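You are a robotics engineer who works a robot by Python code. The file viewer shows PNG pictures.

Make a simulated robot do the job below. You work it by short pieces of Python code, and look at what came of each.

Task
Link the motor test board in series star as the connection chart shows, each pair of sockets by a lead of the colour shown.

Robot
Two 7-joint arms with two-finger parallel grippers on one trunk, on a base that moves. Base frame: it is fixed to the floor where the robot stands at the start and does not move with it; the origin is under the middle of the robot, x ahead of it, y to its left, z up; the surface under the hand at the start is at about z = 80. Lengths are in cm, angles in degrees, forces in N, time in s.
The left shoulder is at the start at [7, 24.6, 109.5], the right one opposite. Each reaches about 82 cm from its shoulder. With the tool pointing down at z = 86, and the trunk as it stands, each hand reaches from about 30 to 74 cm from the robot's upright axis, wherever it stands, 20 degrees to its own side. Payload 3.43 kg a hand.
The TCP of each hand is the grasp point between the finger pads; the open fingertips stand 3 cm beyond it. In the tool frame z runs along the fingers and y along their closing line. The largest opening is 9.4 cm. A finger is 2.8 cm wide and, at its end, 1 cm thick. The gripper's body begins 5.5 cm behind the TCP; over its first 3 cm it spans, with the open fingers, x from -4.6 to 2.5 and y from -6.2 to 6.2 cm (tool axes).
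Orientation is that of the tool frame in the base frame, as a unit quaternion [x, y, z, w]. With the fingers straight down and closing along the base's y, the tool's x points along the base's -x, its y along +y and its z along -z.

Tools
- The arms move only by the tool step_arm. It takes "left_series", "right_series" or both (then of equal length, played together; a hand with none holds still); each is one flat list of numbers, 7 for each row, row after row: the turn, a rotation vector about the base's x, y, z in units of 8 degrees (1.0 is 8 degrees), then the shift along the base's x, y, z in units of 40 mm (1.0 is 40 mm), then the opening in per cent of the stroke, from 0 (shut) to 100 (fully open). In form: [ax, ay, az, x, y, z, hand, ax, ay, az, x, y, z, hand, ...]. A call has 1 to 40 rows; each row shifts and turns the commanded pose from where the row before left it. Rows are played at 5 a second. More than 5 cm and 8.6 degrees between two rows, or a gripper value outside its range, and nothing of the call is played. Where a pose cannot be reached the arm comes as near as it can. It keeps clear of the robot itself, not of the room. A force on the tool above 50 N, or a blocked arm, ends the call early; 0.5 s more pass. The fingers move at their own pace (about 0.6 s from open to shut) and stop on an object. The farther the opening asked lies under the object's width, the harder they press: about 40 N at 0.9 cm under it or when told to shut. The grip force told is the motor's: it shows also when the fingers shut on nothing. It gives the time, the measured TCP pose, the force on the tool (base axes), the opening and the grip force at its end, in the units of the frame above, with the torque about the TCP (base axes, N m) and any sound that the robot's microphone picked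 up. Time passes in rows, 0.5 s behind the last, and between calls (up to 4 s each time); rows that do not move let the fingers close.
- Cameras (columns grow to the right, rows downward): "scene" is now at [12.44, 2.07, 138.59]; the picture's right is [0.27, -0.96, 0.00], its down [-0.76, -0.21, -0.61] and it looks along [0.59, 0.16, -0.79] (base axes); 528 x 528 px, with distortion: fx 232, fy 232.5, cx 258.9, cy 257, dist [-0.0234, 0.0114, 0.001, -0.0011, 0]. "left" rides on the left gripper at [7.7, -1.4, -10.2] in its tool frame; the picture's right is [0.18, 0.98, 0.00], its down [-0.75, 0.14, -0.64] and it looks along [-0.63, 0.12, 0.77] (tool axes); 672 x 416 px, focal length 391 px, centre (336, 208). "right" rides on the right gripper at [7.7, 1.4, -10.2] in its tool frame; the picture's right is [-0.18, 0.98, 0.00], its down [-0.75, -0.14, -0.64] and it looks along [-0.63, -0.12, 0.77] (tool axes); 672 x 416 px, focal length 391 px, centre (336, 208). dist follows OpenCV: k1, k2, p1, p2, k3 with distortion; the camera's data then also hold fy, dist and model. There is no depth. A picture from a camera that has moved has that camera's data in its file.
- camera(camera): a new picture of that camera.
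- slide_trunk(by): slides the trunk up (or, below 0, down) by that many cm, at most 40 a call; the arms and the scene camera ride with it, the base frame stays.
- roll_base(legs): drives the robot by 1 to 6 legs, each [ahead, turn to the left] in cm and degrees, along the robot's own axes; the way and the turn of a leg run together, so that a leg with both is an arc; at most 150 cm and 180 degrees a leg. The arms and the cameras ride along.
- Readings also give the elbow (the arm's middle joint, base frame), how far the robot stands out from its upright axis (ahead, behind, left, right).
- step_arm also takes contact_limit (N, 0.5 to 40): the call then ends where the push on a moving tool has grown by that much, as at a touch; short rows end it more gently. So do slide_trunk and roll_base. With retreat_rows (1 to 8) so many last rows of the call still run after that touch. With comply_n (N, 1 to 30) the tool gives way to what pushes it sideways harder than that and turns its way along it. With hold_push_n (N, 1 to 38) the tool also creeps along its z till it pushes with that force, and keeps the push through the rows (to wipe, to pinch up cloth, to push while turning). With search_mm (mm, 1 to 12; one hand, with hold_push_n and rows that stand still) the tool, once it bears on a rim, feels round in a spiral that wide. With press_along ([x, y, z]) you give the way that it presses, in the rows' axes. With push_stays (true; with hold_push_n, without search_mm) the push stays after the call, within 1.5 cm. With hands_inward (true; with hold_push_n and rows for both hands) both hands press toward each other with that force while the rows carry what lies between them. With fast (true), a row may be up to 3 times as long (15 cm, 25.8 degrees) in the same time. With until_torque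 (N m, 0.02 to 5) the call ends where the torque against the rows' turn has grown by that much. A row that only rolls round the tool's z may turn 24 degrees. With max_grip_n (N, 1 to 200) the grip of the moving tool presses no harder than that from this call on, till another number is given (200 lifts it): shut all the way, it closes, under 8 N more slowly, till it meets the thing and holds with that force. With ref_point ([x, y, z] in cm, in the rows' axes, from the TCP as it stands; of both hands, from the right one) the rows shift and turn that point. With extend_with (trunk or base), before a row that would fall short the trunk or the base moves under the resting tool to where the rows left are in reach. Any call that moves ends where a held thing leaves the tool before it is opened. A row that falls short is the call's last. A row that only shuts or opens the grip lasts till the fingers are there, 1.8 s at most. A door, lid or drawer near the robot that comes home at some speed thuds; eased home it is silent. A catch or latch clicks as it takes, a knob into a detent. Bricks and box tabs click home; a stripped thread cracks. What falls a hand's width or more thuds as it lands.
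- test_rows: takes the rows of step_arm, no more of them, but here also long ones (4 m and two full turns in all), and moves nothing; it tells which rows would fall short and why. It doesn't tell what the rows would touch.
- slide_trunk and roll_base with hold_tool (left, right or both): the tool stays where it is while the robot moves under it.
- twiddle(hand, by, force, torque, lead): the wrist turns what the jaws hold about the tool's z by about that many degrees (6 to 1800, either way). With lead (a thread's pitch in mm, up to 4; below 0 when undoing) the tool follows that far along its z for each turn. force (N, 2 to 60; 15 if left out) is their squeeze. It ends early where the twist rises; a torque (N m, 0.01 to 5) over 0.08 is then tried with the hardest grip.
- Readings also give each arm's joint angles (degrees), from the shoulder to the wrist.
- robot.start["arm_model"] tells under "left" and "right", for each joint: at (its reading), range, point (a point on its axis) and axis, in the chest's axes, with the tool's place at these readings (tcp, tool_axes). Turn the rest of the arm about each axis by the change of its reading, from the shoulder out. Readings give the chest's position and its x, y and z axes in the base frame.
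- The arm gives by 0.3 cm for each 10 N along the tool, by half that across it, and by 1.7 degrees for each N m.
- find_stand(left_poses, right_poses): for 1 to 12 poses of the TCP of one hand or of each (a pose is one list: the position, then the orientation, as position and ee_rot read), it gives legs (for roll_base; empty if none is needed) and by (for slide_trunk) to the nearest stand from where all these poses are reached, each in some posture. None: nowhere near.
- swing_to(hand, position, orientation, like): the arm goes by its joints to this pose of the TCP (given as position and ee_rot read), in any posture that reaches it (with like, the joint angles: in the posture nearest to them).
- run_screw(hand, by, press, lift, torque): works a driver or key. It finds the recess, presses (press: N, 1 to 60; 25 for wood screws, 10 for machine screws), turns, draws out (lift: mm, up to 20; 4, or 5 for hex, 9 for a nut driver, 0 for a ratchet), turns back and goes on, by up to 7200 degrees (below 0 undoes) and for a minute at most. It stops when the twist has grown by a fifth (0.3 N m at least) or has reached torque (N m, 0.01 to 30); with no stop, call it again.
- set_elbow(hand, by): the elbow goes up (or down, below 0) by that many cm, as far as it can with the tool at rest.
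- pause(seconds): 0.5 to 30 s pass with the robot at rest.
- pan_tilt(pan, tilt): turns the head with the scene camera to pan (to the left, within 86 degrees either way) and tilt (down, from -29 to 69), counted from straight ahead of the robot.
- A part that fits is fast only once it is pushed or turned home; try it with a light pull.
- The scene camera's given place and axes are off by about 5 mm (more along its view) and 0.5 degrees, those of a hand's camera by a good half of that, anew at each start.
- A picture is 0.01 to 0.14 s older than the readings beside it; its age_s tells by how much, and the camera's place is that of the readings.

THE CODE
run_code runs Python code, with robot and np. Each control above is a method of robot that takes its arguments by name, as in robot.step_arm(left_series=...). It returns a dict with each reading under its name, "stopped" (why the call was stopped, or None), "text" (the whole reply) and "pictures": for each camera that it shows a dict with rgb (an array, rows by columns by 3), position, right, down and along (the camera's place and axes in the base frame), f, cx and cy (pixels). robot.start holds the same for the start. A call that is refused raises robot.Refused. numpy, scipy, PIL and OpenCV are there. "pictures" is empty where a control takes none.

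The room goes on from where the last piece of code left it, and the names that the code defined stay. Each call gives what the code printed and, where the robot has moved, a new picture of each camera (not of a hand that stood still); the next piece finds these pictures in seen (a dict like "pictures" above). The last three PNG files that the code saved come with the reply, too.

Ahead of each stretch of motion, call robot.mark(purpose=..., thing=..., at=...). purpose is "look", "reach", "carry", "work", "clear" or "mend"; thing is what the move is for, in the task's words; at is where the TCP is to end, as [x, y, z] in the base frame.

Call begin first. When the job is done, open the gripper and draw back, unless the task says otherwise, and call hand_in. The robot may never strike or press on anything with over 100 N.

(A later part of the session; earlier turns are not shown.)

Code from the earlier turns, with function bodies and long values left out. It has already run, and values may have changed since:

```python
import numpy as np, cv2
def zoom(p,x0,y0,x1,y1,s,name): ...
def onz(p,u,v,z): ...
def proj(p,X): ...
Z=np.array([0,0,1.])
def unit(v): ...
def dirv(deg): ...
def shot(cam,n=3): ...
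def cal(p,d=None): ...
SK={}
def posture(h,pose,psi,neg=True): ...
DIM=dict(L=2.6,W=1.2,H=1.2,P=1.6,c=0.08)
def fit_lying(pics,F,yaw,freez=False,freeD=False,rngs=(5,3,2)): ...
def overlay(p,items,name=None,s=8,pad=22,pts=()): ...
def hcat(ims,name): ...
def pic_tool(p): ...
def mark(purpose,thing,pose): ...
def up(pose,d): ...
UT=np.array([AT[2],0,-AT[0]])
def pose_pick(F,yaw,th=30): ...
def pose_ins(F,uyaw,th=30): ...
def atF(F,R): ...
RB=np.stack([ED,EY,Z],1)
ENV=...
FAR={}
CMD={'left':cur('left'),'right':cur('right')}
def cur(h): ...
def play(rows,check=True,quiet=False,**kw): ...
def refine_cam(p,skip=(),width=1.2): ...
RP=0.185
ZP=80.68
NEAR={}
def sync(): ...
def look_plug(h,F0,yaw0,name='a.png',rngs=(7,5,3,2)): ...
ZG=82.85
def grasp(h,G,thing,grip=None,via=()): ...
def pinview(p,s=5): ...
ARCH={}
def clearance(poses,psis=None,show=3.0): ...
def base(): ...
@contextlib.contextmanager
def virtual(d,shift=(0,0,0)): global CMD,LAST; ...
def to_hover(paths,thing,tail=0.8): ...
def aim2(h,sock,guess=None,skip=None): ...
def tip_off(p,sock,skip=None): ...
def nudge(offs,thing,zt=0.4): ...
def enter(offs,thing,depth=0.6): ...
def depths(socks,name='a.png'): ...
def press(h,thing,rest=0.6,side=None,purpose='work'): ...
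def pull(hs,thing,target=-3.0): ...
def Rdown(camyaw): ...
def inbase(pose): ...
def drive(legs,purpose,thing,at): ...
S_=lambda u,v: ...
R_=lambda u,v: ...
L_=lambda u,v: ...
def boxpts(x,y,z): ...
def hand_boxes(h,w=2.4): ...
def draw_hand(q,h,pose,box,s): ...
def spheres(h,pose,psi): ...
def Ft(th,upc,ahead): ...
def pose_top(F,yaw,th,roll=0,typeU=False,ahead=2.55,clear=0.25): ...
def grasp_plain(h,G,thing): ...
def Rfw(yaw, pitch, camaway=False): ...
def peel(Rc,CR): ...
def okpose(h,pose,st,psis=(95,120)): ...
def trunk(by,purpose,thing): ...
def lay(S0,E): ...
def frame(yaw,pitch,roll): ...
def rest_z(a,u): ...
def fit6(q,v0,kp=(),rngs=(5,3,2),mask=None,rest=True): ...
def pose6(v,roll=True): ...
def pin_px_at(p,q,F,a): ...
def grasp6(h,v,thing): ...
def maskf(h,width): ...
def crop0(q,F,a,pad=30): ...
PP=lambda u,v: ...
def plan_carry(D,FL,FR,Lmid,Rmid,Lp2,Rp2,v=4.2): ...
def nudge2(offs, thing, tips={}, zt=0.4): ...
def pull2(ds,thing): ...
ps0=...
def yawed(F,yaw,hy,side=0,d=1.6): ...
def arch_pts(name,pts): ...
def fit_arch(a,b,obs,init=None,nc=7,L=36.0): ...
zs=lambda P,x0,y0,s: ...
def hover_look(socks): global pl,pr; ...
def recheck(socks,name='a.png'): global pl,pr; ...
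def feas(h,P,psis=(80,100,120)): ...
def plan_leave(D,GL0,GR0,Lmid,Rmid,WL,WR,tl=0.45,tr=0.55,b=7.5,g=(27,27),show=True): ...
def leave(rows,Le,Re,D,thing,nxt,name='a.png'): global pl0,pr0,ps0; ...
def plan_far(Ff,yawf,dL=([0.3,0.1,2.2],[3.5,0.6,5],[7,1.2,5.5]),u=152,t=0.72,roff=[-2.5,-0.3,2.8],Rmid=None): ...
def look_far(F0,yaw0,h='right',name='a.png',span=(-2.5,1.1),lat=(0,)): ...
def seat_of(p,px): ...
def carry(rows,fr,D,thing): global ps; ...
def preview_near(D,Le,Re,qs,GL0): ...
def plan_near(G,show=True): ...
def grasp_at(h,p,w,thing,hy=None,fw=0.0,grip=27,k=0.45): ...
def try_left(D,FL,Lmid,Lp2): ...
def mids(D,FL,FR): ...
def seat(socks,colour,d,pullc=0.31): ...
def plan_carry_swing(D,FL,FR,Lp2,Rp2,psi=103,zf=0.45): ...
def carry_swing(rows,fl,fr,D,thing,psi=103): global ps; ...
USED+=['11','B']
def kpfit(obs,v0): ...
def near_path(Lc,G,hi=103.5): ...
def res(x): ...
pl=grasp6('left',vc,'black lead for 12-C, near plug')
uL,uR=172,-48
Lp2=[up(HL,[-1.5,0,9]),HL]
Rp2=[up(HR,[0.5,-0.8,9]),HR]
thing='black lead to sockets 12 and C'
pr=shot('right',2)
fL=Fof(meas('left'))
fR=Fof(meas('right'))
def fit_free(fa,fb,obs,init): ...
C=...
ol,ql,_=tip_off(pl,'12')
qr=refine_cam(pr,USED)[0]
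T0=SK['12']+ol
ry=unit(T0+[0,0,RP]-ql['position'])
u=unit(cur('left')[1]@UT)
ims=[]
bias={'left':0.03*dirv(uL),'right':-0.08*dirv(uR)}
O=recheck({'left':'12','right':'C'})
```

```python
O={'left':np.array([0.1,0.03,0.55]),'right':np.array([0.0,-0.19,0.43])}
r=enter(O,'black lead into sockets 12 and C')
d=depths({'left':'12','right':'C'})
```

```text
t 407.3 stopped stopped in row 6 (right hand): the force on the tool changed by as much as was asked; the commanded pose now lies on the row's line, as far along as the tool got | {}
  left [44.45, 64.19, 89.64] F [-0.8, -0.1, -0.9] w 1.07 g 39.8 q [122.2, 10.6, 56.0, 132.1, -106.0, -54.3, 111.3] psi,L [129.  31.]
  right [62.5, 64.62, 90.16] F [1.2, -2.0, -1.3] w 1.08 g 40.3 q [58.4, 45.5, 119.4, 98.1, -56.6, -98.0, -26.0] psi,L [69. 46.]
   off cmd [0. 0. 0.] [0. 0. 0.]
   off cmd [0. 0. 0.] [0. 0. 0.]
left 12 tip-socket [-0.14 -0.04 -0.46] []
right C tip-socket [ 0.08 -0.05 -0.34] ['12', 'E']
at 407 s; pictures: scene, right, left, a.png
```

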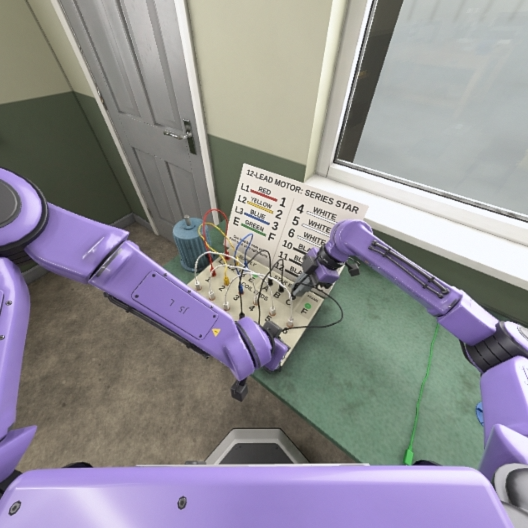

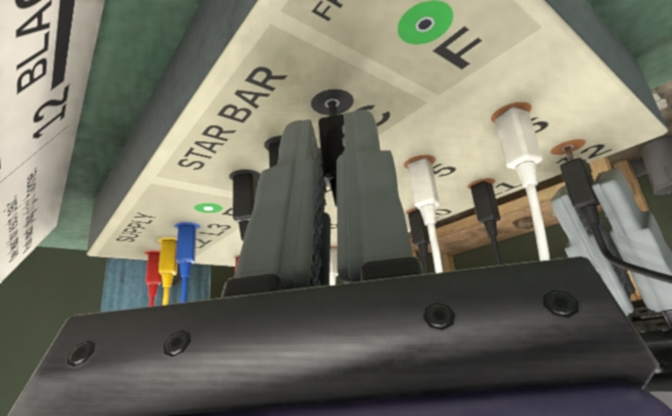

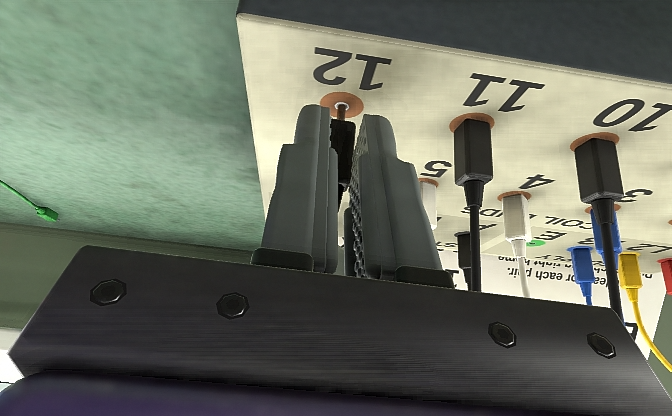

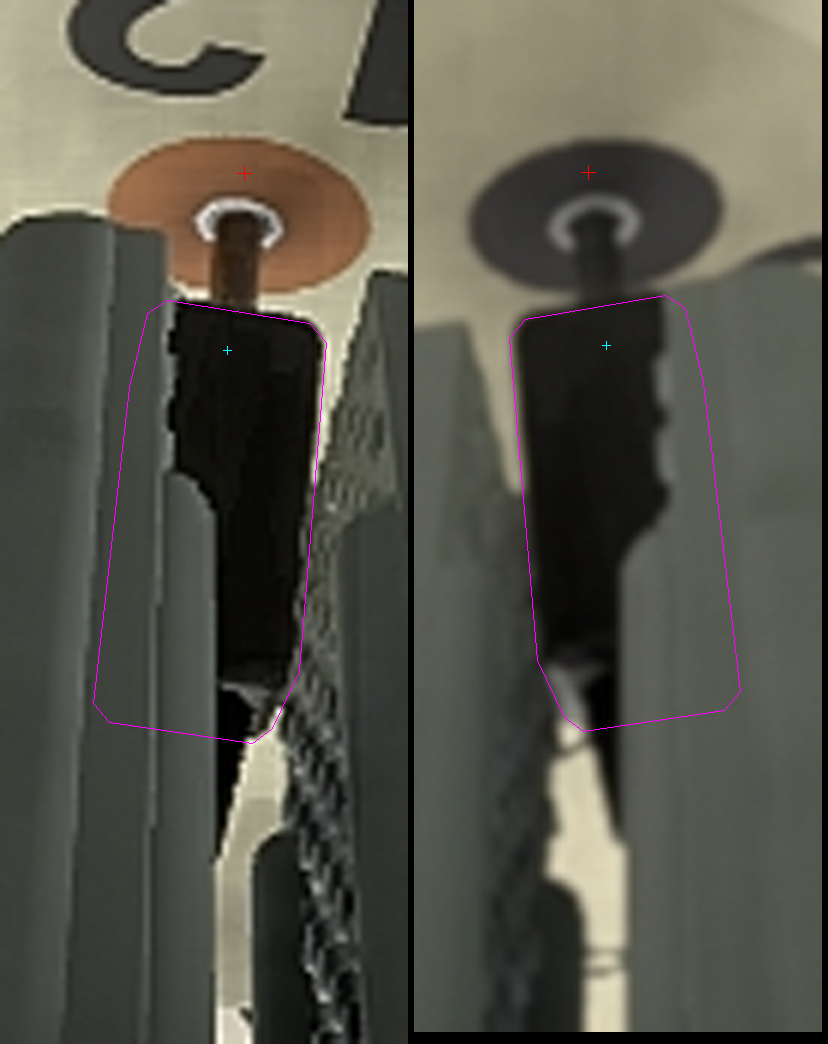

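```python
d=seat({'left':'12','right':'C'},'black',d,pullc=0.29)
```

```text
t 409.8 stopped stopped in row 10 (left hand): the force on the tool changed by as much as was asked; the commanded pose now lies on the row's line, as far along as the tool got | {'heard': 'snap'}
  left [44.38, 64.13, 88.75] F [-1.4, 0.1, 0.3] w 1.07 g 40.0 q [120.8, 10.1, 55.0, 131.7, -108.6, -54.3, 112.9] psi,L [129.  31.]
   off cmd [0. 0. 0.] [0. 0. 0.]
t 412.2 stopped stopped in row 10 (right hand): the force on the tool changed by as much as was asked; the commanded pose now lies on the row's line, as far along as the tool got | {'heard': 'snap'}
  right [62.31, 64.5, 89.16] F [-1.0, 1.0, 1.1] w 1.08 g 40.3 q [59.1, 46.2, 117.0, 97.6, -57.0, -95.0, -28.4] psi,L [71. 46.]
   off cmd [0. 0. 0.] [0. 0. 0.]
left 12 tip-socket [ 0.06 -0.03 -1.26] []
right C tip-socket [ 0.06 -0.04 -1.29] ['12', 'E', 'F']
t 413.1 stopped None | {}
  left [44.42, 64.15, 88.76] F [-2.6, -1.5, -6.7] w 1.07 g 39.8 q [121.0, 10.1, 55.1, 131.6, -108.1, -53.8, 112.3] psi,L [129.  31.]
  right [62.3, 64.53, 89.18] F [-1.3, 2.3, -5.0] w 1.08 g 39.5 q [59.4, 46.3, 116.7, 97.9, -57.1, -95.1, -27.9] psi,L [71. 46.]
   off cmd [ 0.04  0.02 -0.29] [ 0.03  0.47 -0.  ]
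   off cmd [-0.01  0.03 -0.26] [-0.41 -0.09  0.1 ]
left 12 tip-socket [-0.05 -0.01 -1.4 ] []
right C tip-socket [ 0.08 -0.07 -1.27] ['12', 'E', 'F']
at 413 s; pictures: scene, right, left, a.png
```

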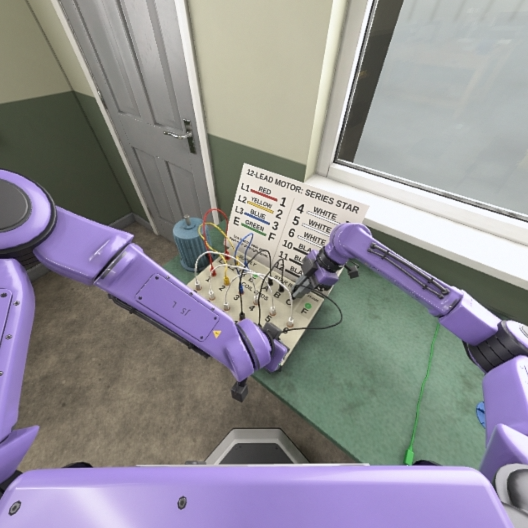

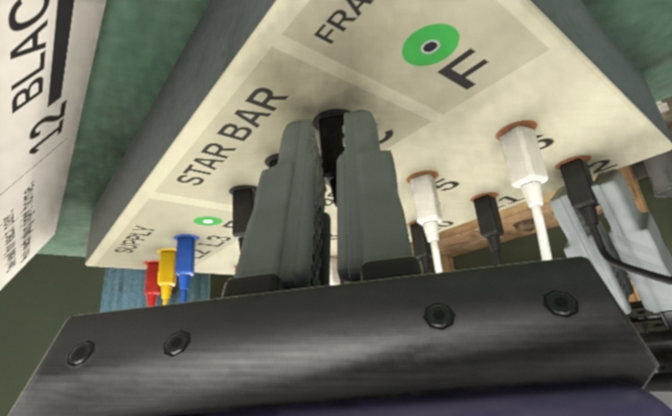

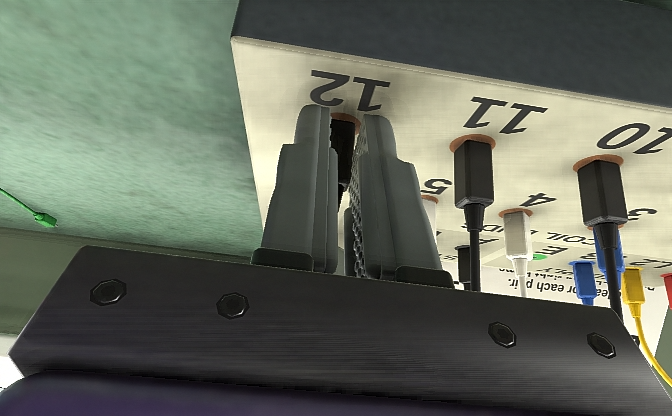

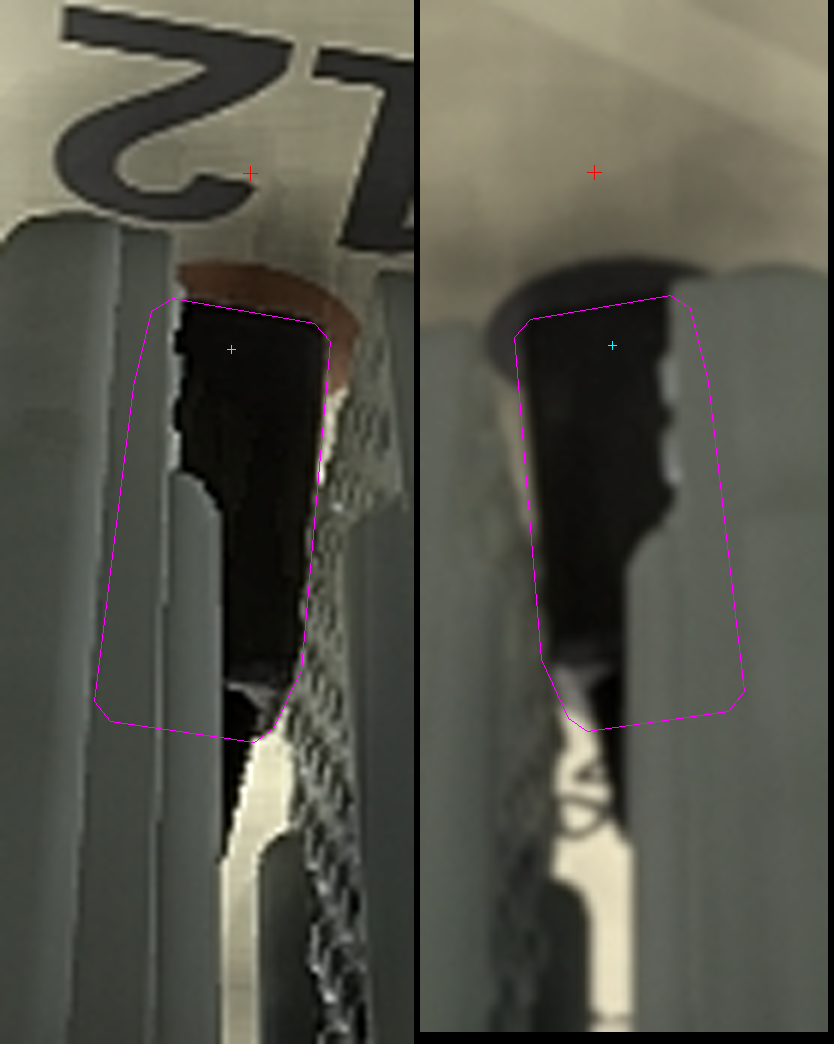

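```python
USED+=['12','C']
ps=shot('scene',3); zoom(ps,190,190,360,350,6,'a.png')
sh=np.linspace(0,1,len(C))[:,None]; ARCH['12-C']=(C+(1-sh)*(SK['12']-fL)+sh*(SK['C']-fR+[0,0,.3]))[::2]
for s_ in ('12','C'): ENV['plug'+s_]=(SK[s_]+[0,0,1.9],RB,np.array([.65,.65,1.9]))
far_r=atF([63,40,110],cur('right')[1]); far_l=atF([35,85,110],cur('left')[1])
print('LEFT at E')
with virtual(6-base()[2]):
    for u in (15,25,32,40,50):
        P=pose_ins(SK['E'],u); q=posture('left',P,120); print(u,feas('left',P,(100,120,140)),None if q is None else q.round(0)); clearance({'left':[P,up(P,[0,0,2.4])],'right':[pose_ins(SK['F'],-50)]*2},{'left':125,'right':85})
print('RIGHT at E')
with virtual(28-base()[2]):
    for u in (-25,-32,-40,-50):
        P=pose_ins(SK['E'],u); print(u,feas('right',P)); clearance({'right':[P,up(P,[0,0,2.4])],'left':[far_l]*2},{'left':110,'right':85})
```

```text
LEFT at E
15 10,12,14,L57 [  99.   28.   56.   59.  -11. -117. -110.]
clear {'arms': (13.3, 0, 'body', 'body'), 'l:chart': (-0.6, 0, 'cam'), 'l:plugL3': (-0.0, 0, 'fing2')} plug gap max 18.5
  arches {'l:3-L3': (0.5, 1, 'fing2'), 'r:12-C': (0.1, 1, 'body')}
25 10,12,14,L56 [ 100.   31.   55.   61.  -10. -113. -105.]
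clear {'arms': (14.2, 0, 'body', 'body'), 'l:chart': (0.5, 0, 'cam'), 'l:plugL2': (2.8, 0, 'fing2'), 'l:plugL3': (-0.4, 0, 'fing2')} plug gap max 18.5
  arches {'l:3-L3': (-0.1, 1, 'fing2'), 'r:12-C': (0.1, 1, 'body')}
32 10,12,14,L56 [ 101.   33.   54.   63.  -10. -109. -101.]
clear {'arms': (14.9, 0, 'body', 'body'), 'l:chart': (1.5, 0, 'cam'), 'l:plugL2': (2.7, 0, 'fing2'), 'l:plugL3': (-0.6, 0, 'fing2')} plug gap max 18.5
  arches {'l:3-L3': (-0.5, 1, 'fing2'), 'r:12-C': (0.1, 1, 'body')}
40 10,12,14,L55 [ 102.   36.   53.   66.  -10. -104.  -97.]
clear {'arms': (15.7, 0, 'body', 'body'), 'l:chart': (2.8, 0, 'cam'), 'l:plugL2': (2.6, 0, 'fing2'), 'l:plugL3': (-0.6, 0, 'fing2')} plug gap max 18.5
  arches {'l:1-L1': (1.5, 0, 'fore'), 'l:2-L2': (1.2, 0, 'body'), 'l:3-L3': (-0.8, 1, 'fing2'), 'r:12-C': (0.1, 1, 'body')}
50 10,12,14,L54 [104.  40.  52.  70. -11. -98. -92.]
clear {'arms': (16.7, 0, 'body', 'body'), 'l:plugL2': (2.6, 0, 'fing2'), 'l:plugL3': (-0.6, 0, 'fing2')} plug gap max 18.5
  arches {'l:1-L1': (0.1, 0, 'fore'), 'l:2-L2': (0.8, 0, 'body'), 'l:3-L3': (-0.7, 1, 'fing2'), 'r:12-C': (0.1, 1, 'body')}
RIGHT at E
-25 !8,10,12,L60
clear {'arms': (32.8, 1, 'finger', 'block'), 'r:chart': (-0.1, 0, 'cam'), 'r:plugL3': (2.1, 0, 'fing2'), 'r:plugA': (0.9, 0, 'fing2')} plug gap max 37.4
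  arches {'r:10-A': (1.4, 0, 'body')}
-32 8,10,12,L59
clear {'arms': (32.5, 1, 'finger', 'block'), 'r:chart': (0.7, 0, 'cam'), 'r:plugL3': (2.5, 0, 'fing2'), 'r:plugA': (0.6, 0, 'fing2')} plug gap max 37.4
  arches {'r:10-A': (0.9, 0, 'body')}
-40 8,10,12,L57
clear {'arms': (32.3, 1, 'finger', 'block'), 'r:chart': (1.9, 0, 'cam'), 'r:plugL3': (2.9, 0, 'fing2'), 'r:plugA': (0.3, 0, 'fing2')} plug gap max 37.4
  arches {'r:10-A': (0.3, 0, 'body')}
-50 8,10,12,L55
clear {'arms': (31.8, 1, 'finger', 'block'), 'r:plugA': (0.2, 0, 'fing2')} plug gap max 37.4
  arches {'r:10-A': (-0.2, 1, 'body'), 'r:11-B': (1.6, 0, 'body')}
at 413 s; pictures: a.png
```

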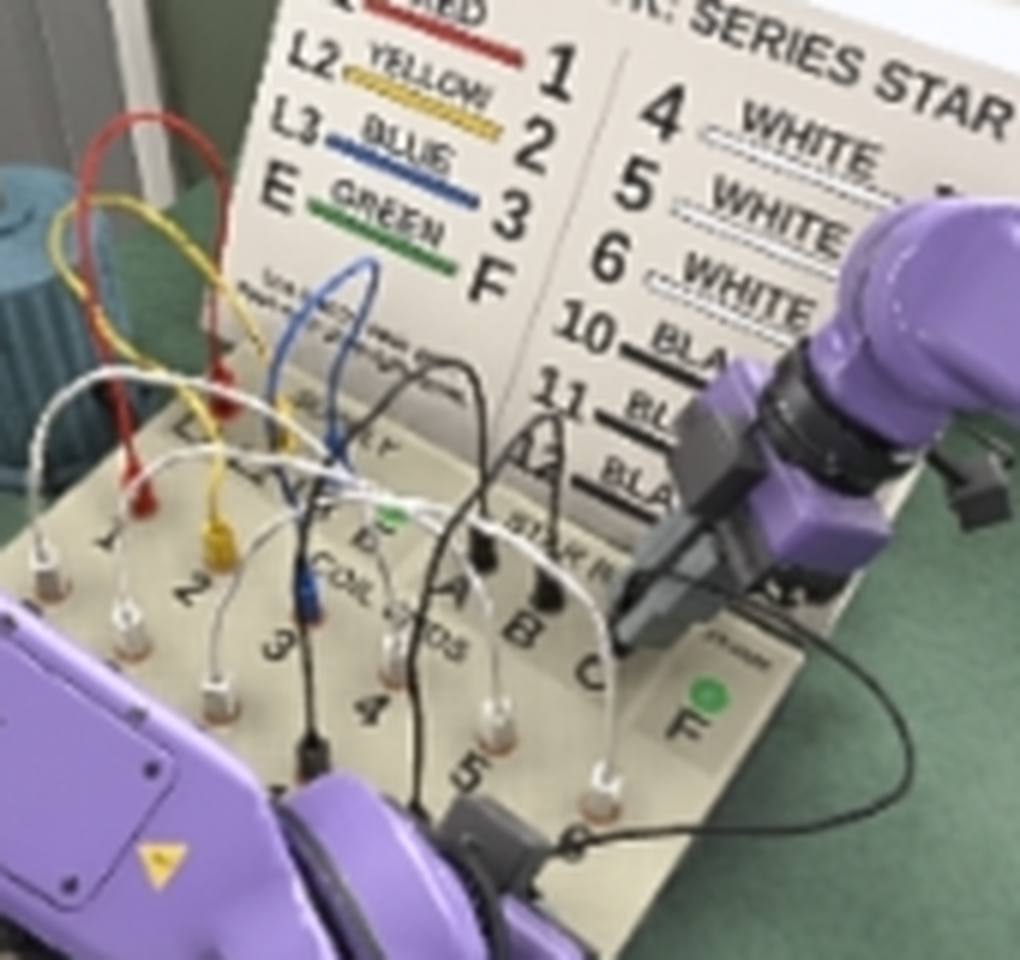

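```python
D=-19.5-base()[2]
GL0=pose_pick([39.62,30.35,ZP],174); GR0=pose_pick([82.95,25.6,ZP],-6)
args=([([41.5,64.5,97.5],0.1),([42,65,101],0.3)],[([65.5,61,97.5],0.1),([69.5,60.5,101.5],0.34)],[44,36.5,103],[61,10.5,103])
rows,Le,Re,qs=plan_leave(D,GL0,GR0,*args,g=(24,24),tl=0.48)
preview_near(D,Le,Re,qs,GL0)
```

```text
ends [ 43.1  65.3 103. ] [ 73.9  61.6 103. ] 14 every row is in reach
clear {'arms': (13.8, 0, 'finger', 'fing2'), 'l:plug11': (2.1, 0, 'fing2'), 'l:plug12': (-0.1, 0, 'finger'), 'r:plugC': (-0.4, 0, 'finger')} plug gap max 31.1
  arches {'l:12-C': (0.2, 0, 'tip'), 'r:12-C': (-0.4, 0, 'fing2')}
{'left': ([132.0, 20.0, 69.0, 106.0, -10.0, -88.0, 81.0], 126), 'right': ([72.0, 50.0, 129.0, 107.0, -73.0, -115.0, -64.0], 66)}
sweep {}
near [  87.   -6.   53.   60.   16. -102.   86.] 0.02 [121.  57.]
clear {'arms': (7.5, 6, 'wrist', 'body'), 'l:bench': (1.9, 11, 'fing2')} plug gap max 36.7
  arches {}
at 413 s; pictures: scene
```

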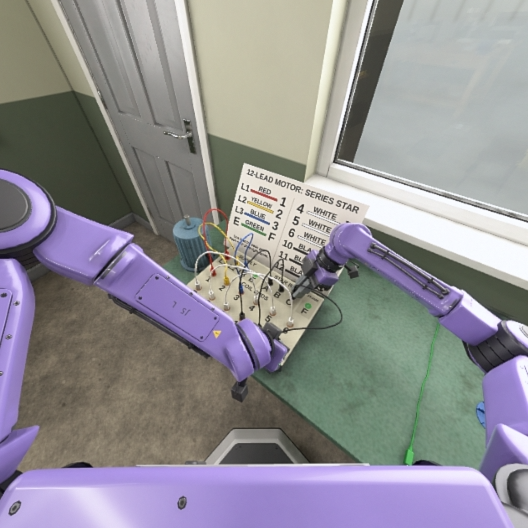

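```python
leave(rows,Le,Re,D,'black lead 12-C','green lead for E-F',name='c.png')
ps=shot('scene',3); zoom(ps,0,280,240,460,4,'b.png')
rows=plan_near(GL0)
```

```text
t 417.1 stopped None | {}
  left [43.77, 66.4, 106.87] F [-0.3, -0.1, 0.4] w 2.46 g 0.1 q [131.1, 20.1, 69.4, 106.2, -10.5, -88.8, 81.8] psi,L [125.  42.]
  right [72.73, 60.28, 106.74] F [0.1, -0.5, -0.2] w 2.49 g 0.0 q [76.6, 51.9, 122.9, 106.2, -73.4, -110.3, -65.5] psi,L [71. 42.]
   off cmd [ 0.09  0.05 -0.18] [ 0.17 -0.18  0.1 ]
   off cmd [ 0.17  0.06 -0.01] [-0.28 -0.55 -0.36]
turn None [ 12.72  49.98 -19.3 ] {'left': array([-0.02,  0.05, -0.09]), 'right': array([-0.07, -0.05, -0.03])}
10 every row is in reach
[  86.   -7.   54.   59.   16. -103.   87.] [120.  57.]
clear {'arms': (7.3, 6, 'wrist', 'body'), 'l:bench': (1.9, 13, 'fing2')} plug gap max 36.7
  arches {}
at 420 s; pictures: scene, right, left, c.png, b.png
```

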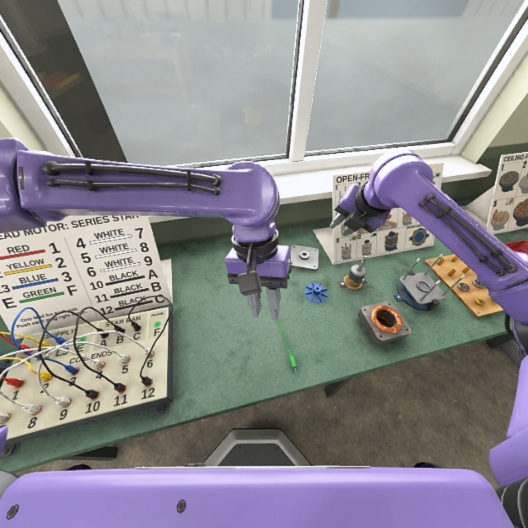

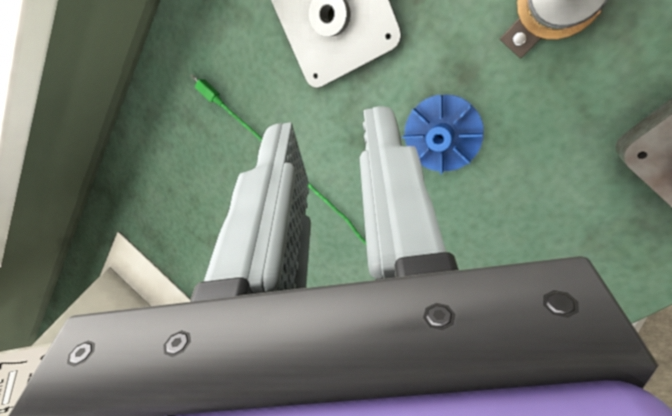

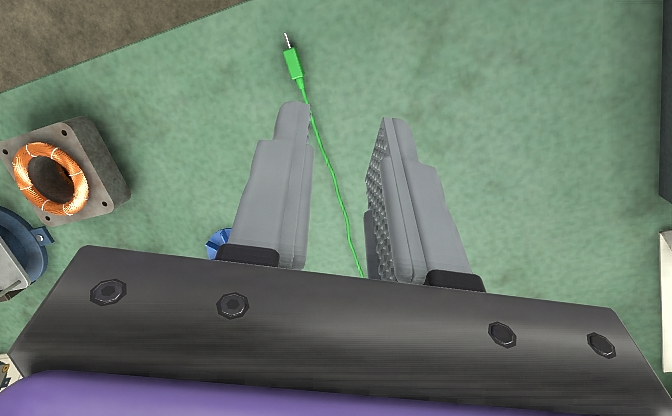

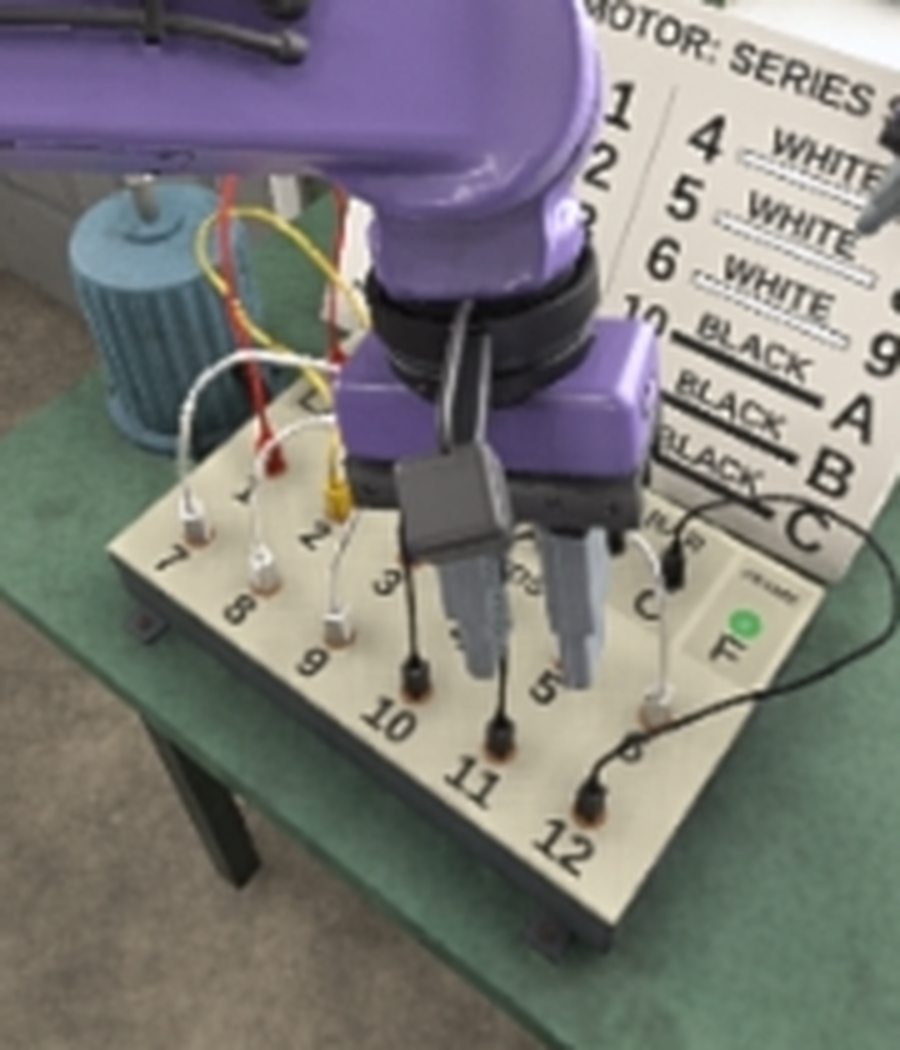

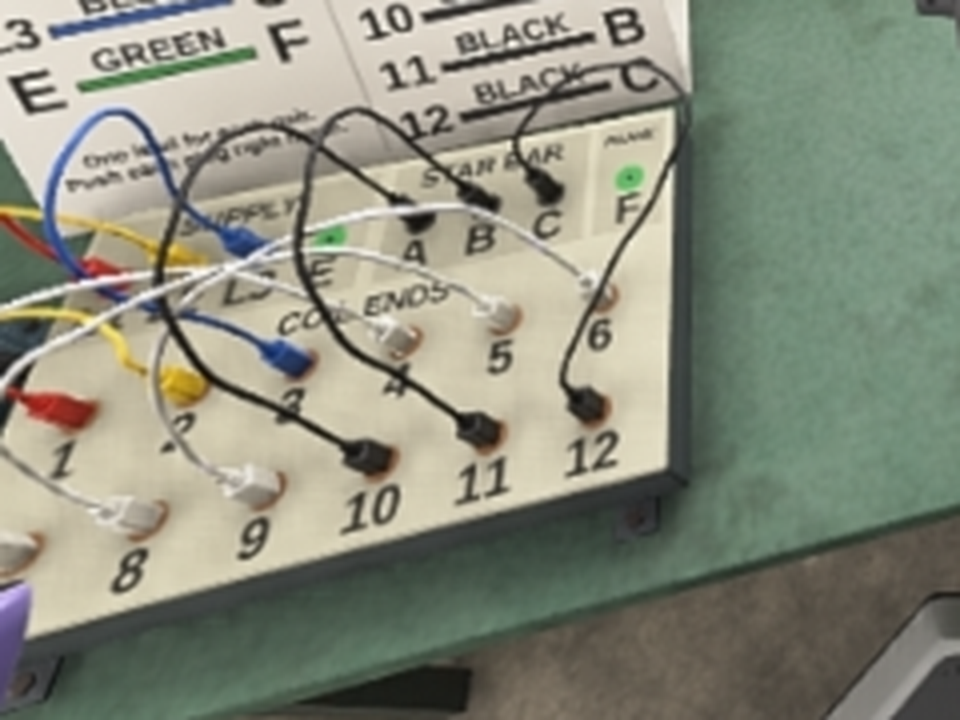

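```python
c=proj(cal(ps0),[55,77,92])[0].astype(int)
OB12=[(cal(ps0),zs([(597,770),(620,745),(690,722),(770,695),(850,660),(893,615),(880,555),(835,510),(780,497),(720,500),(685,515)],c[0]-90,c[1]-100,5)),(cal(ps),zs([(565,375),(585,320),(625,250),(660,190),(684,130),(672,85),(640,64),(590,68),(545,95),(517,135),(522,160)],0,280,4))]
C=fit_arch('12','C',OB12)
fit_arch('11','B',[(cal(ps),zs([(450,408),(390,372),(340,340),(305,280),(299,230),(310,160),(330,120),(358,108),(400,135),(450,180)],0,280,4))])
mark('reach','green lead for E-F, near plug',GL0); r=play(rows)
pl,w=look_plug('left',NEAR['g'][:3],NEAR['g'][3])
```

```text
12 C res 0.36 len 35.7
[[46.5, 63.8, 88.8], [47.5, 62.7, 92.0], [49.6, 60.4, 93.6], [51.6, 57.8, 95.2], [53.9, 55.5, 96.7], [57.2, 54.8, 97.3], [60.0, 57.0, 97.6], [61.1, 60.2, 96.7], [61.2, 63.4, 94.9], [61.1, 65.5, 92.1]]
11 B res 0.2 len 36.0
[[47.1, 69.3, 88.8], [47.3, 69.1, 92.4], [47.5, 69.5, 96.0], [48.6, 70.3, 99.3], [51.2, 70.6, 101.8], [54.6, 70.3, 102.8], [58.1, 70.3, 101.9], [60.5, 70.3, 99.3], [61.2, 70.5, 95.7], [61.2, 70.4, 92.1]]
t 422.4 stopped None | {}
  left [43.31, 29.76, 85.77] F [0.0, -0.1, -0.1] w 2.46 g 0.1 q [89.9, -5.5, 54.7, 62.2, 17.9, -103.4, 89.0] psi,L [121.  57.]
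   off cmd [-0.31 -0.01  0.12] [-0.06 -0.04 -0.06]
left plug [ 39.68  29.99  80.68 176.51] fit 0.5 128 moved [ 0.02 -0.29] cam-cmd [-0.39 -0.06 -0.01] read-cmd [-0.31 -0.01  0.12]
at 422 s; pictures: scene, left, a.png
```

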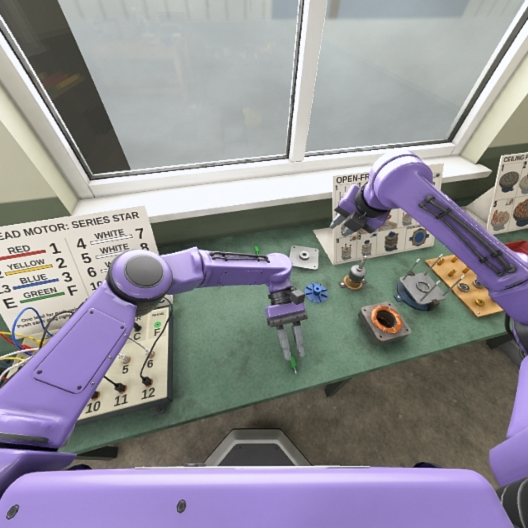

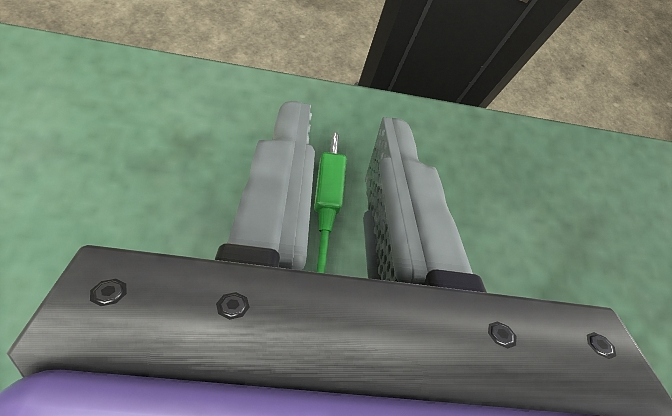

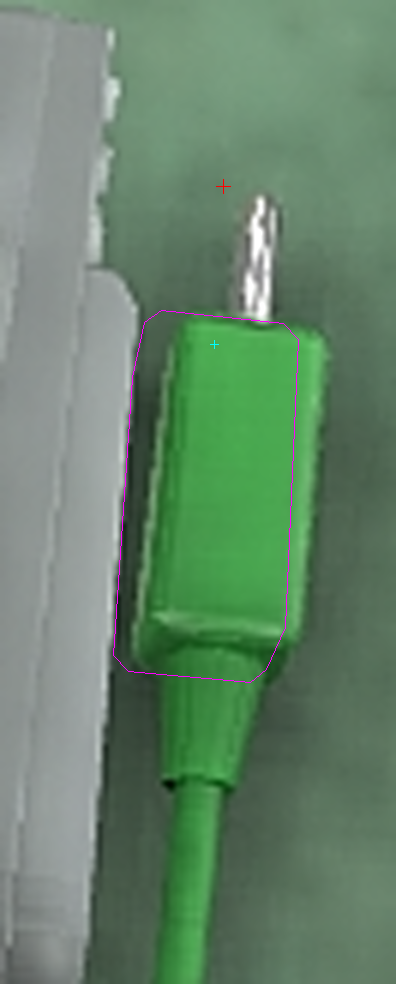

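```python
cl=cal(pl); w,m,n=fit_lying([cl],np.r_[39.74,30.24,ZP],174,rngs=(2,2,1.5)); print(w[:4].round(2),m,n)
overlay(cl,[(w[:3],dirv(w[3]),Z)],'a.png',s=6,pad=25)
```

```text
[ 39.72  30.23  80.68 173.43] 0.23835345796291296 127
at 422 s; pictures: a.png
```

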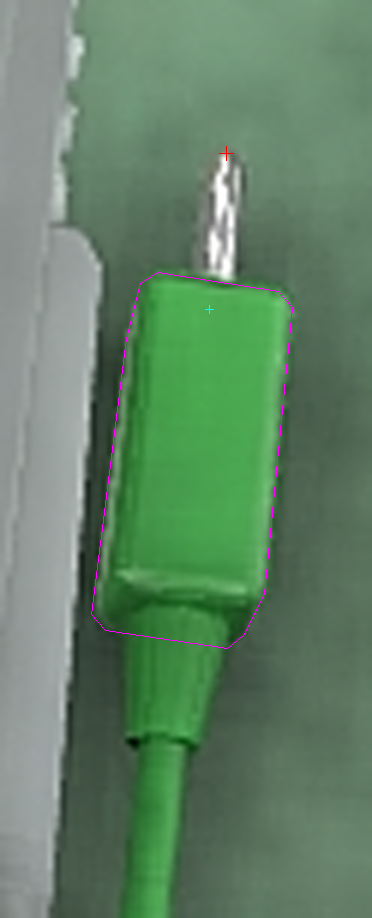

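```python
pl=grasp_at('left',pl,w,'green lead for E-F, near plug',k=0.7,fw=-0.15)
rows,GR0=plan_far(np.array([82.95,25.6]),-5,dL=([0.3,0.1,2.2],[3.5,2.3,5],[6.8,5.5,5.5]),u=128,t=0.66,roff=[-1.5,-0.1,2.8])
```

```text
t 424.4 stopped None | {}
  left [43.56, 29.79, 82.81] F [0.2, -0.1, 0.0] w 1.03 g 39.5 q [85.8, -7.8, 52.9, 56.5, 17.6, -105.0, 87.1] psi,L [121.  58.]
   off cmd [-0.18 -0.04 -0.04] [ 0.01 -0.04 -0.06]
   z cmd/read/cam 82.85 82.81 82.83
15 every row is in reach
clear {'arms': (5.9, 16, 'block', 'fore'), 'l:bench': (2.0, 0, 'fing2'), 'r:bench': (1.9, 19, 'fing2')} plug gap max 37.8
  arches {}
left [128.   9.  50. 114. -41. -49.  71.] [139.  39.]
right [  57.   17.  107.   74. -157.  -53. -105.] [64. 53.]
at 424 s; pictures: scene, left, a.png
```

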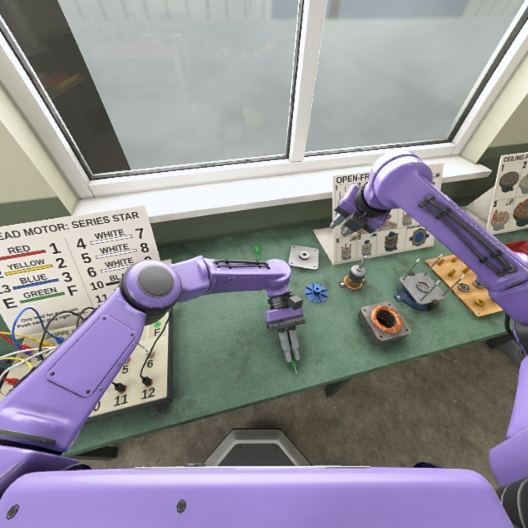

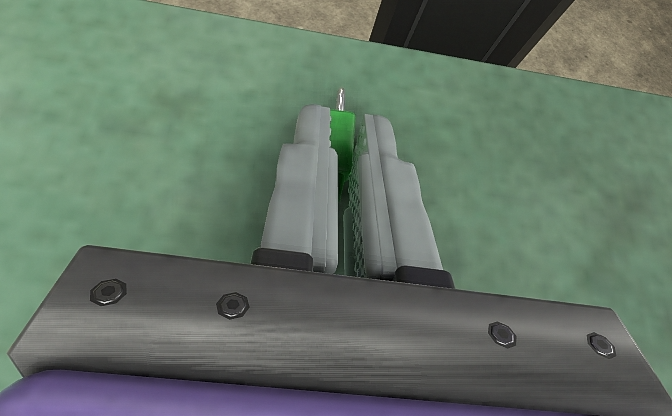

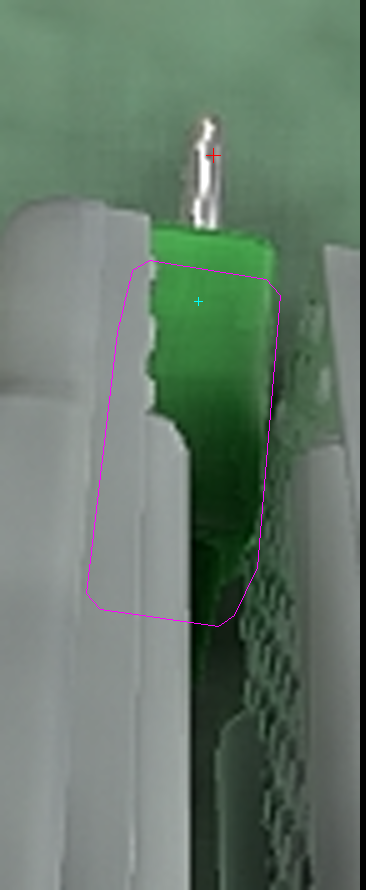

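```python
mark('reach','green lead for E-F, far plug',GR0); r=play(rows)
pr=shot('right'); cr=cal(pr); w,m,n=fit_lying([cr],FAR['g'][:3],-6,rngs=(5,3,2,2)); print(w[:4].round(2),m,n,(pic_tool(pr)[0]-CMD['right'][0]).round(2))
overlay(cr,[(w[:3],dirv(w[3]),Z)],'a.png',s=6,pad=30)
```

```text
t 428.0 stopped None | {}
  left [47.28, 36.26, 90.16] F [0.0, 0.0, 0.3] w 1.08 g 40.0 q [127.3, 9.3, 50.7, 114.0, -42.5, -50.8, 72.6] psi,L [137.  39.]
  right [77.8, 26.02, 85.41] F [-0.3, -0.8, -0.2] w 2.49 g 0.0 q [57.3, 17.1, 106.1, 74.1, -158.2, -53.0, -103.3] psi,L [65. 53.]
   off cmd [ 0.01 -0.02 -0.2 ] [ 0.22 -0.29  0.04]
   off cmd [-0.04  0.2  -0.24] [-0.21 -0.46 -0.4 ]
[83.28 25.69 80.7  -1.14] 0.4917105622668734 124 [ 0.05  0.16 -0.26]
at 428 s; pictures: scene, right, left, a.png
```

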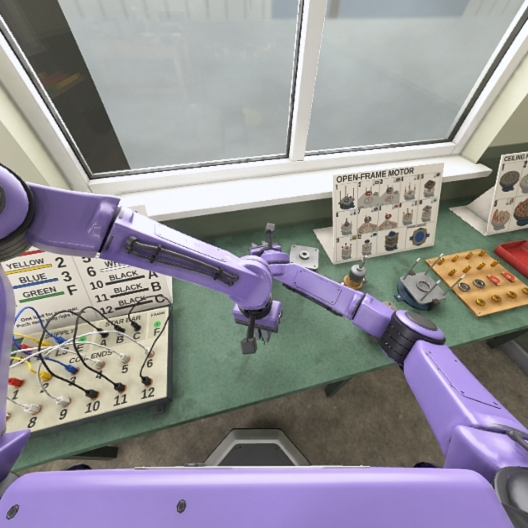

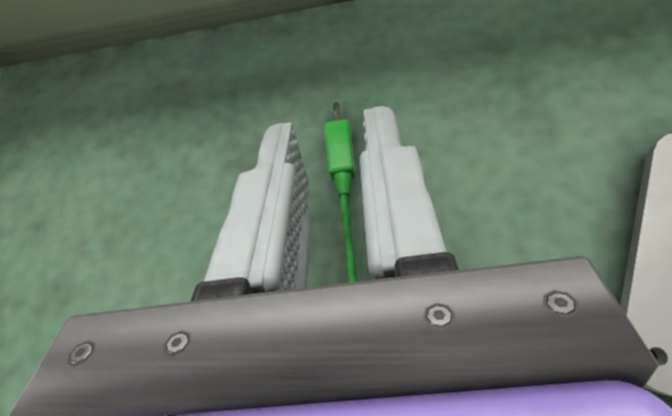

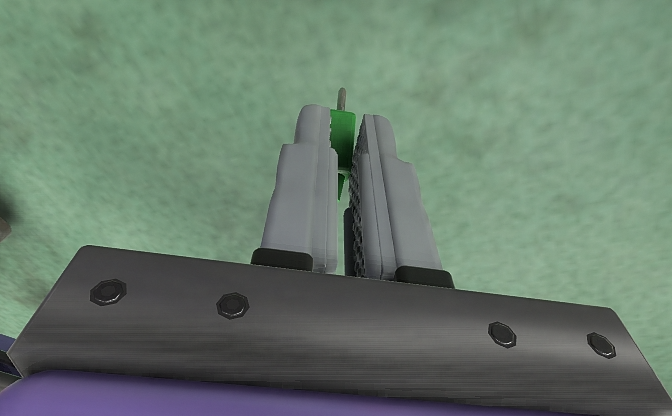

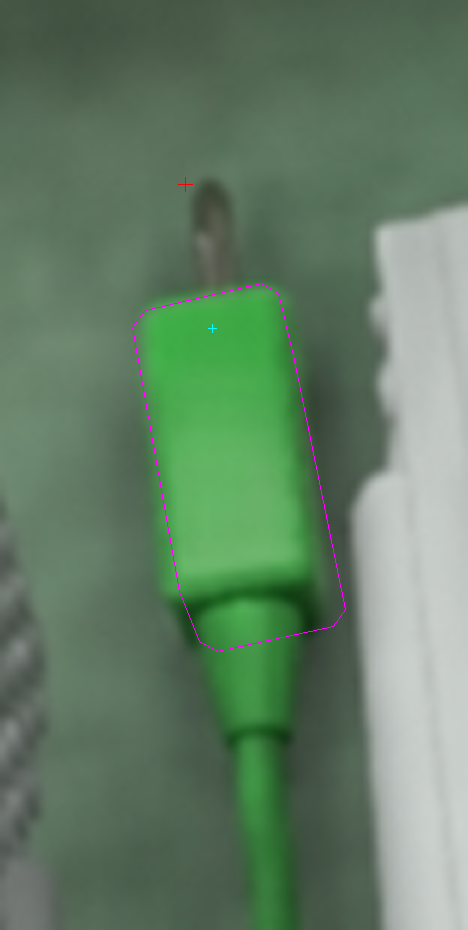

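```python
t_=onz(cr,336.3,106,ZP); s_=onz(cr,344.5,194,ZP); yaw=np.degrees(np.arctan2(*(t_-s_)[1::-1])); F0=t_-(DIM['P']-RP)*dirv(yaw); print(F0.round(2),yaw,np.linalg.norm(t_-s_))
w=np.r_[(F0[0]+w[0])/2,F0[1],ZP,yaw]
e=pic_tool(pr)[0]-CMD['right'][0]; G=yawed(w[:3]-0.7*e*[1,1,0]+0.08*dirv(yaw),yaw,yaw+1); G[0][2]=ZG+0.05
pr=grasp('right',G,'green lead for E-F, far plug',27); hcat([pinview(pr,5)],'a.png')
uL,uR=35,-45
FL=pose_ins([66,80.5,108],40); FR=pose_ins([64.5,58.5,107],uR)
HL=pose_ins(SK['E']+[0,0,2.7],uL); HR=pose_ins(SK['F']+[0,0,2.45],uR)
Lp2=[up(HL,[3.2,0.9,8]),HL]; Rp2=[up(HR,[3.2,-2.2,8]),HR]
for hd in (2,7):
    D=hd-base()[2]; print('heading',hd)
    rows,fr=plan_carry(D,FL,FR,*mids(D,FL,FR),Lp2,Rp2)
```

```text
[83.2  25.59 80.68] -5.987487518702852 4.736365079790324
t 429.5 stopped None | {}
  right [79.69, 25.89, 82.96] F [-0.2, 0.2, 0.7] w 1.08 g 39.5 q [58.3, 12.6, 103.8, 64.0, -161.0, -46.2, -103.3] psi,L [67. 56.]
   off cmd [0.01 0.08 0.06] [-0.06 -0.31 -0.2 ]
   z cmd/read/cam 82.9 82.96 82.95
heading 2
formation [ 73.4  59.2 108. ] [ 64.1  39.2 107. ] 19
every row is in reach
clear {'arms': (4.8, 6, 'block', 'wrist'), 'r:bench': (2.0, 0, 'fing2')} plug gap max 38.2
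  arches {}
sweep {}
left [ 114.   36.   70.   49.   23. -159.  -53.] -> [  81.   48.   91.   70.  -25. -125.  -80.] 0.0 [90. 55.] [ 40.  95. 110.]
right [  88.   -2.  127.   48.  -27. -145.  -18.] -> [  57.   -1.  129.   65.  -63. -126.  -34.] 0.0 [41. 56.] [46. 29. 99.]
clear {'arms': (14.7, 8, 'body', 'body'), 'l:chart': (2.1, 8, 'cam'), 'l:plugL3': (-0.2, 8, 'fing2'), 'l:plugL2': (2.7, 8, 'fing2')} plug gap max 22.1
  arches {'l:3-L3': (-0.6, 7, 'fing2'), 'l:1-L1': (0.3, 8, 'fore'), 'l:2-L2': (1.9, 8, 'body'), 'r:12-C': (0.3, 7, 'body')}
heading 7
formation [ 74.   53.8 108. ] [ 62.9  34.8 107. ] 19
every row is in reach
clear {'arms': (4.4, 7, 'block', 'wrist'), 'r:bench': (2.0, 0, 'fing2')} plug gap max 38.2
  arches {}
sweep {}
left [ 115.   21.   55.   35.   36. -160.  -62.] -> [  95.   35.   66.   62.  -15. -114.  -93.] 0.02 [110.  57.] [ 40.  93. 114.]
right [  87.    8.  124.   59.  -25. -142.  -15.] -> [  56.    8.  128.   73.  -61. -123.  -32.] 0.0 [45. 54.] [48. 28. 98.]
clear {'arms': (14.7, 8, 'body', 'body'), 'l:chart': (2.1, 8, 'cam'), 'l:plugL3': (-0.2, 8, 'fing2'), 'l:plugL2': (2.7, 8, 'fing2')} plug gap max 22.1
  arches {'l:3-L3': (-0.6, 7, 'fing2'), 'l:1-L1': (1.5, 8, 'fore'), 'l:2-L2': (1.9, 8, 'body'), 'r:12-C': (0.3, 7, 'body')}
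at 430 s; pictures: scene, right, a.png
```

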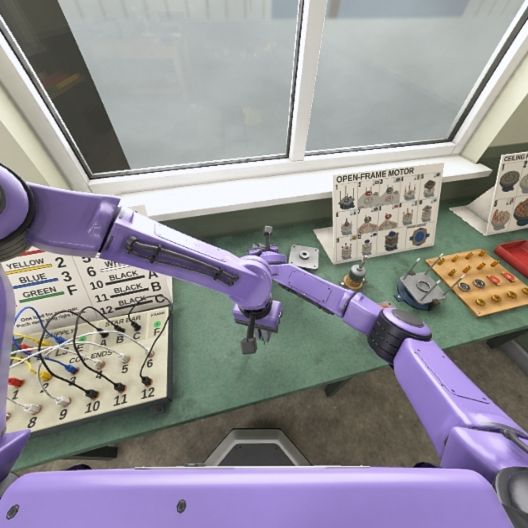

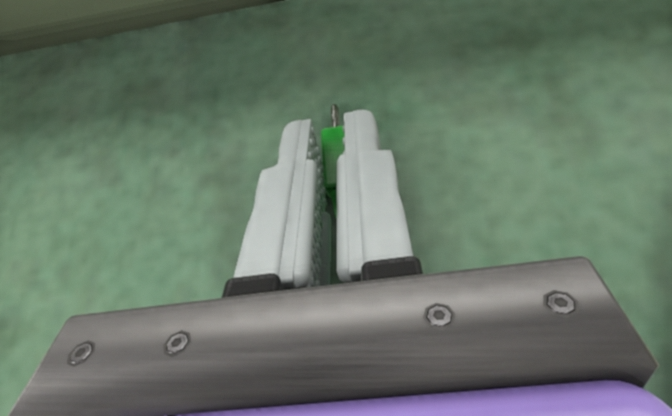

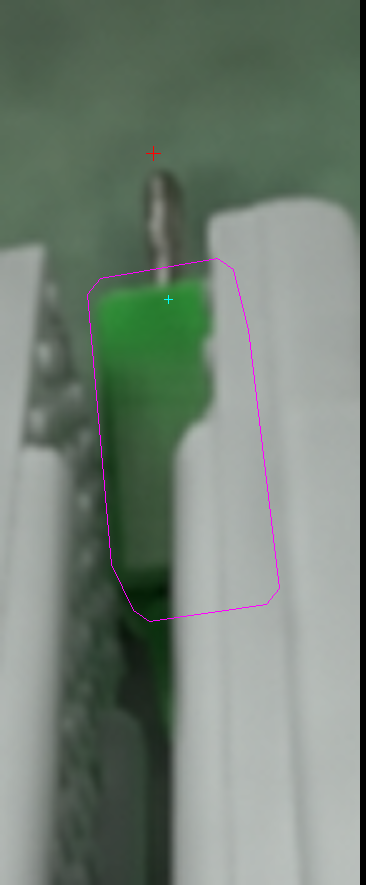

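```python
for hd,FLp,uf,FRp,ur in ((8,[61,80,108],80,[62,58.5,106],-60),(10,[61,79,108],90,[62,58.5,106],-60),(8,[62,77,108],70,[62,57,106],-65)):
    D=hd-base()[2]; FL=pose_ins(FLp,uf); FR=pose_ins(FRp,ur); print('heading',hd,FLp,uf)
    Lp2=[pose_ins([66.3,80,103],52),pose_ins(SK['E']+[2.7,0.7,9.5],38),HL]; Rp2=[pose_ins([64,58.5,102],-52),pose_ins(SK['F']+[3,-2,9.5],-46),HR]
    rows,fr=plan_carry(D,FL,FR,*mids(D,FL,FR),Lp2,Rp2)
```

```text
heading 8 [61, 80, 108] 80
formation [ 69.4  54.6 108. ] [ 60.4  35.  106. ] 18
every row is in reach
clear {'arms': (5.2, 6, 'block', 'wrist'), 'r:bench': (2.0, 0, 'fing2')} plug gap max 38.2
  arches {}
sweep {'l:3-L3': (2.4, 27, 'pin')}
left [ 118.   53.   74.   81.   -7. -116.  -39.] -> [  87.   35.   81.   60.  -21. -122.  -86.] 0.0 [98. 57.] [ 40.  93. 112.]
right [  77.   16.  131.   81.  -37. -132.    1.] -> [  52.    7.  134.   75.  -62. -129.  -28.] 0.0 [39. 53.] [47. 29. 97.]
clear {'arms': (14.7, 11, 'body', 'body'), 'l:chart': (2.1, 11, 'cam'), 'l:plugL3': (-0.2, 11, 'fing2'), 'l:plugL2': (2.7, 11, 'fing2')} plug gap max 21.6
  arches {'l:3-L3': (-0.6, 9, 'fing2'), 'l:1-L1': (1.0, 11, 'fore'), 'l:2-L2': (1.9, 11, 'body'), 'r:12-C': (0.3, 10, 'body')}
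heading 10 [61, 79, 108] 90
formation [ 69.   51.8 108. ] [ 59.9  33.4 106. ] 18
every row is in reach
clear {'arms': (5.1, 6, 'block', 'wrist'), 'r:bench': (2.0, 0, 'fing2')} plug gap max 38.2
  arches {}
sweep {'l:3-L3': (2.5, 29, 'pin')}
left [ 119.   53.   75.   85.  -12. -107.  -34.] -> [  87.   31.   81.   56.  -20. -123.  -87.] 0.0 [98. 58.] [ 39.  92. 111.]
right [  77.   19.  131.   83.  -36. -132.    2.] -> [  51.   10.  134.   78.  -62. -128.  -27.] 0.0 [40. 52.] [48. 28. 97.]
clear {'arms': (14.7, 12, 'body', 'body'), 'l:chart': (2.1, 12, 'cam'), 'l:plugL3': (-0.2, 12, 'fing2'), 'l:plugL2': (2.7, 12, 'fing2')} plug gap max 21.6
  arches {'l:3-L3': (-0.6, 11, 'fing2'), 'l:1-L1': (1.2, 12, 'fore'), 'l:2-L2': (1.9, 12, 'body'), 'r:12-C': (0.3, 11, 'body')}
heading 8 [62, 77, 108] 70
formation [ 68.9  51.5 108. ] [ 59.8  33.7 106. ] 18
every row is in reach
clear {'arms': (4.5, 6, 'block', 'wrist'), 'r:bench': (2.0, 0, 'fing2')} plug gap max 38.2
  arches {}
sweep {}
left [ 114.   46.   78.   75.   -3. -122.  -43.] -> [  86.   35.   83.   60.  -22. -123.  -85.] 0.0 [96. 57.] [ 40.  93. 111.]
right [  75.   19.  132.   86.  -38. -131.    6.] -> [  51.    6.  135.   75.  -63. -130.  -28.] 0.0 [37. 53.] [47. 29. 97.]
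clear {'arms': (14.7, 9, 'body', 'body'), 'l:chart': (2.1, 9, 'cam'), 'l:plugL3': (-0.2, 9, 'fing2'), 'l:plugL2': (2.7, 9, 'fing2')} plug gap max 21.7
  arches {'l:3-L3': (-0.6, 8, 'fing2'), 'l:1-L1': (0.9, 9, 'fore'), 'l:2-L2': (1.9, 9, 'body'), 'r:12-C': (0.3, 8, 'body')}
at 430 s; pictures: scene
```

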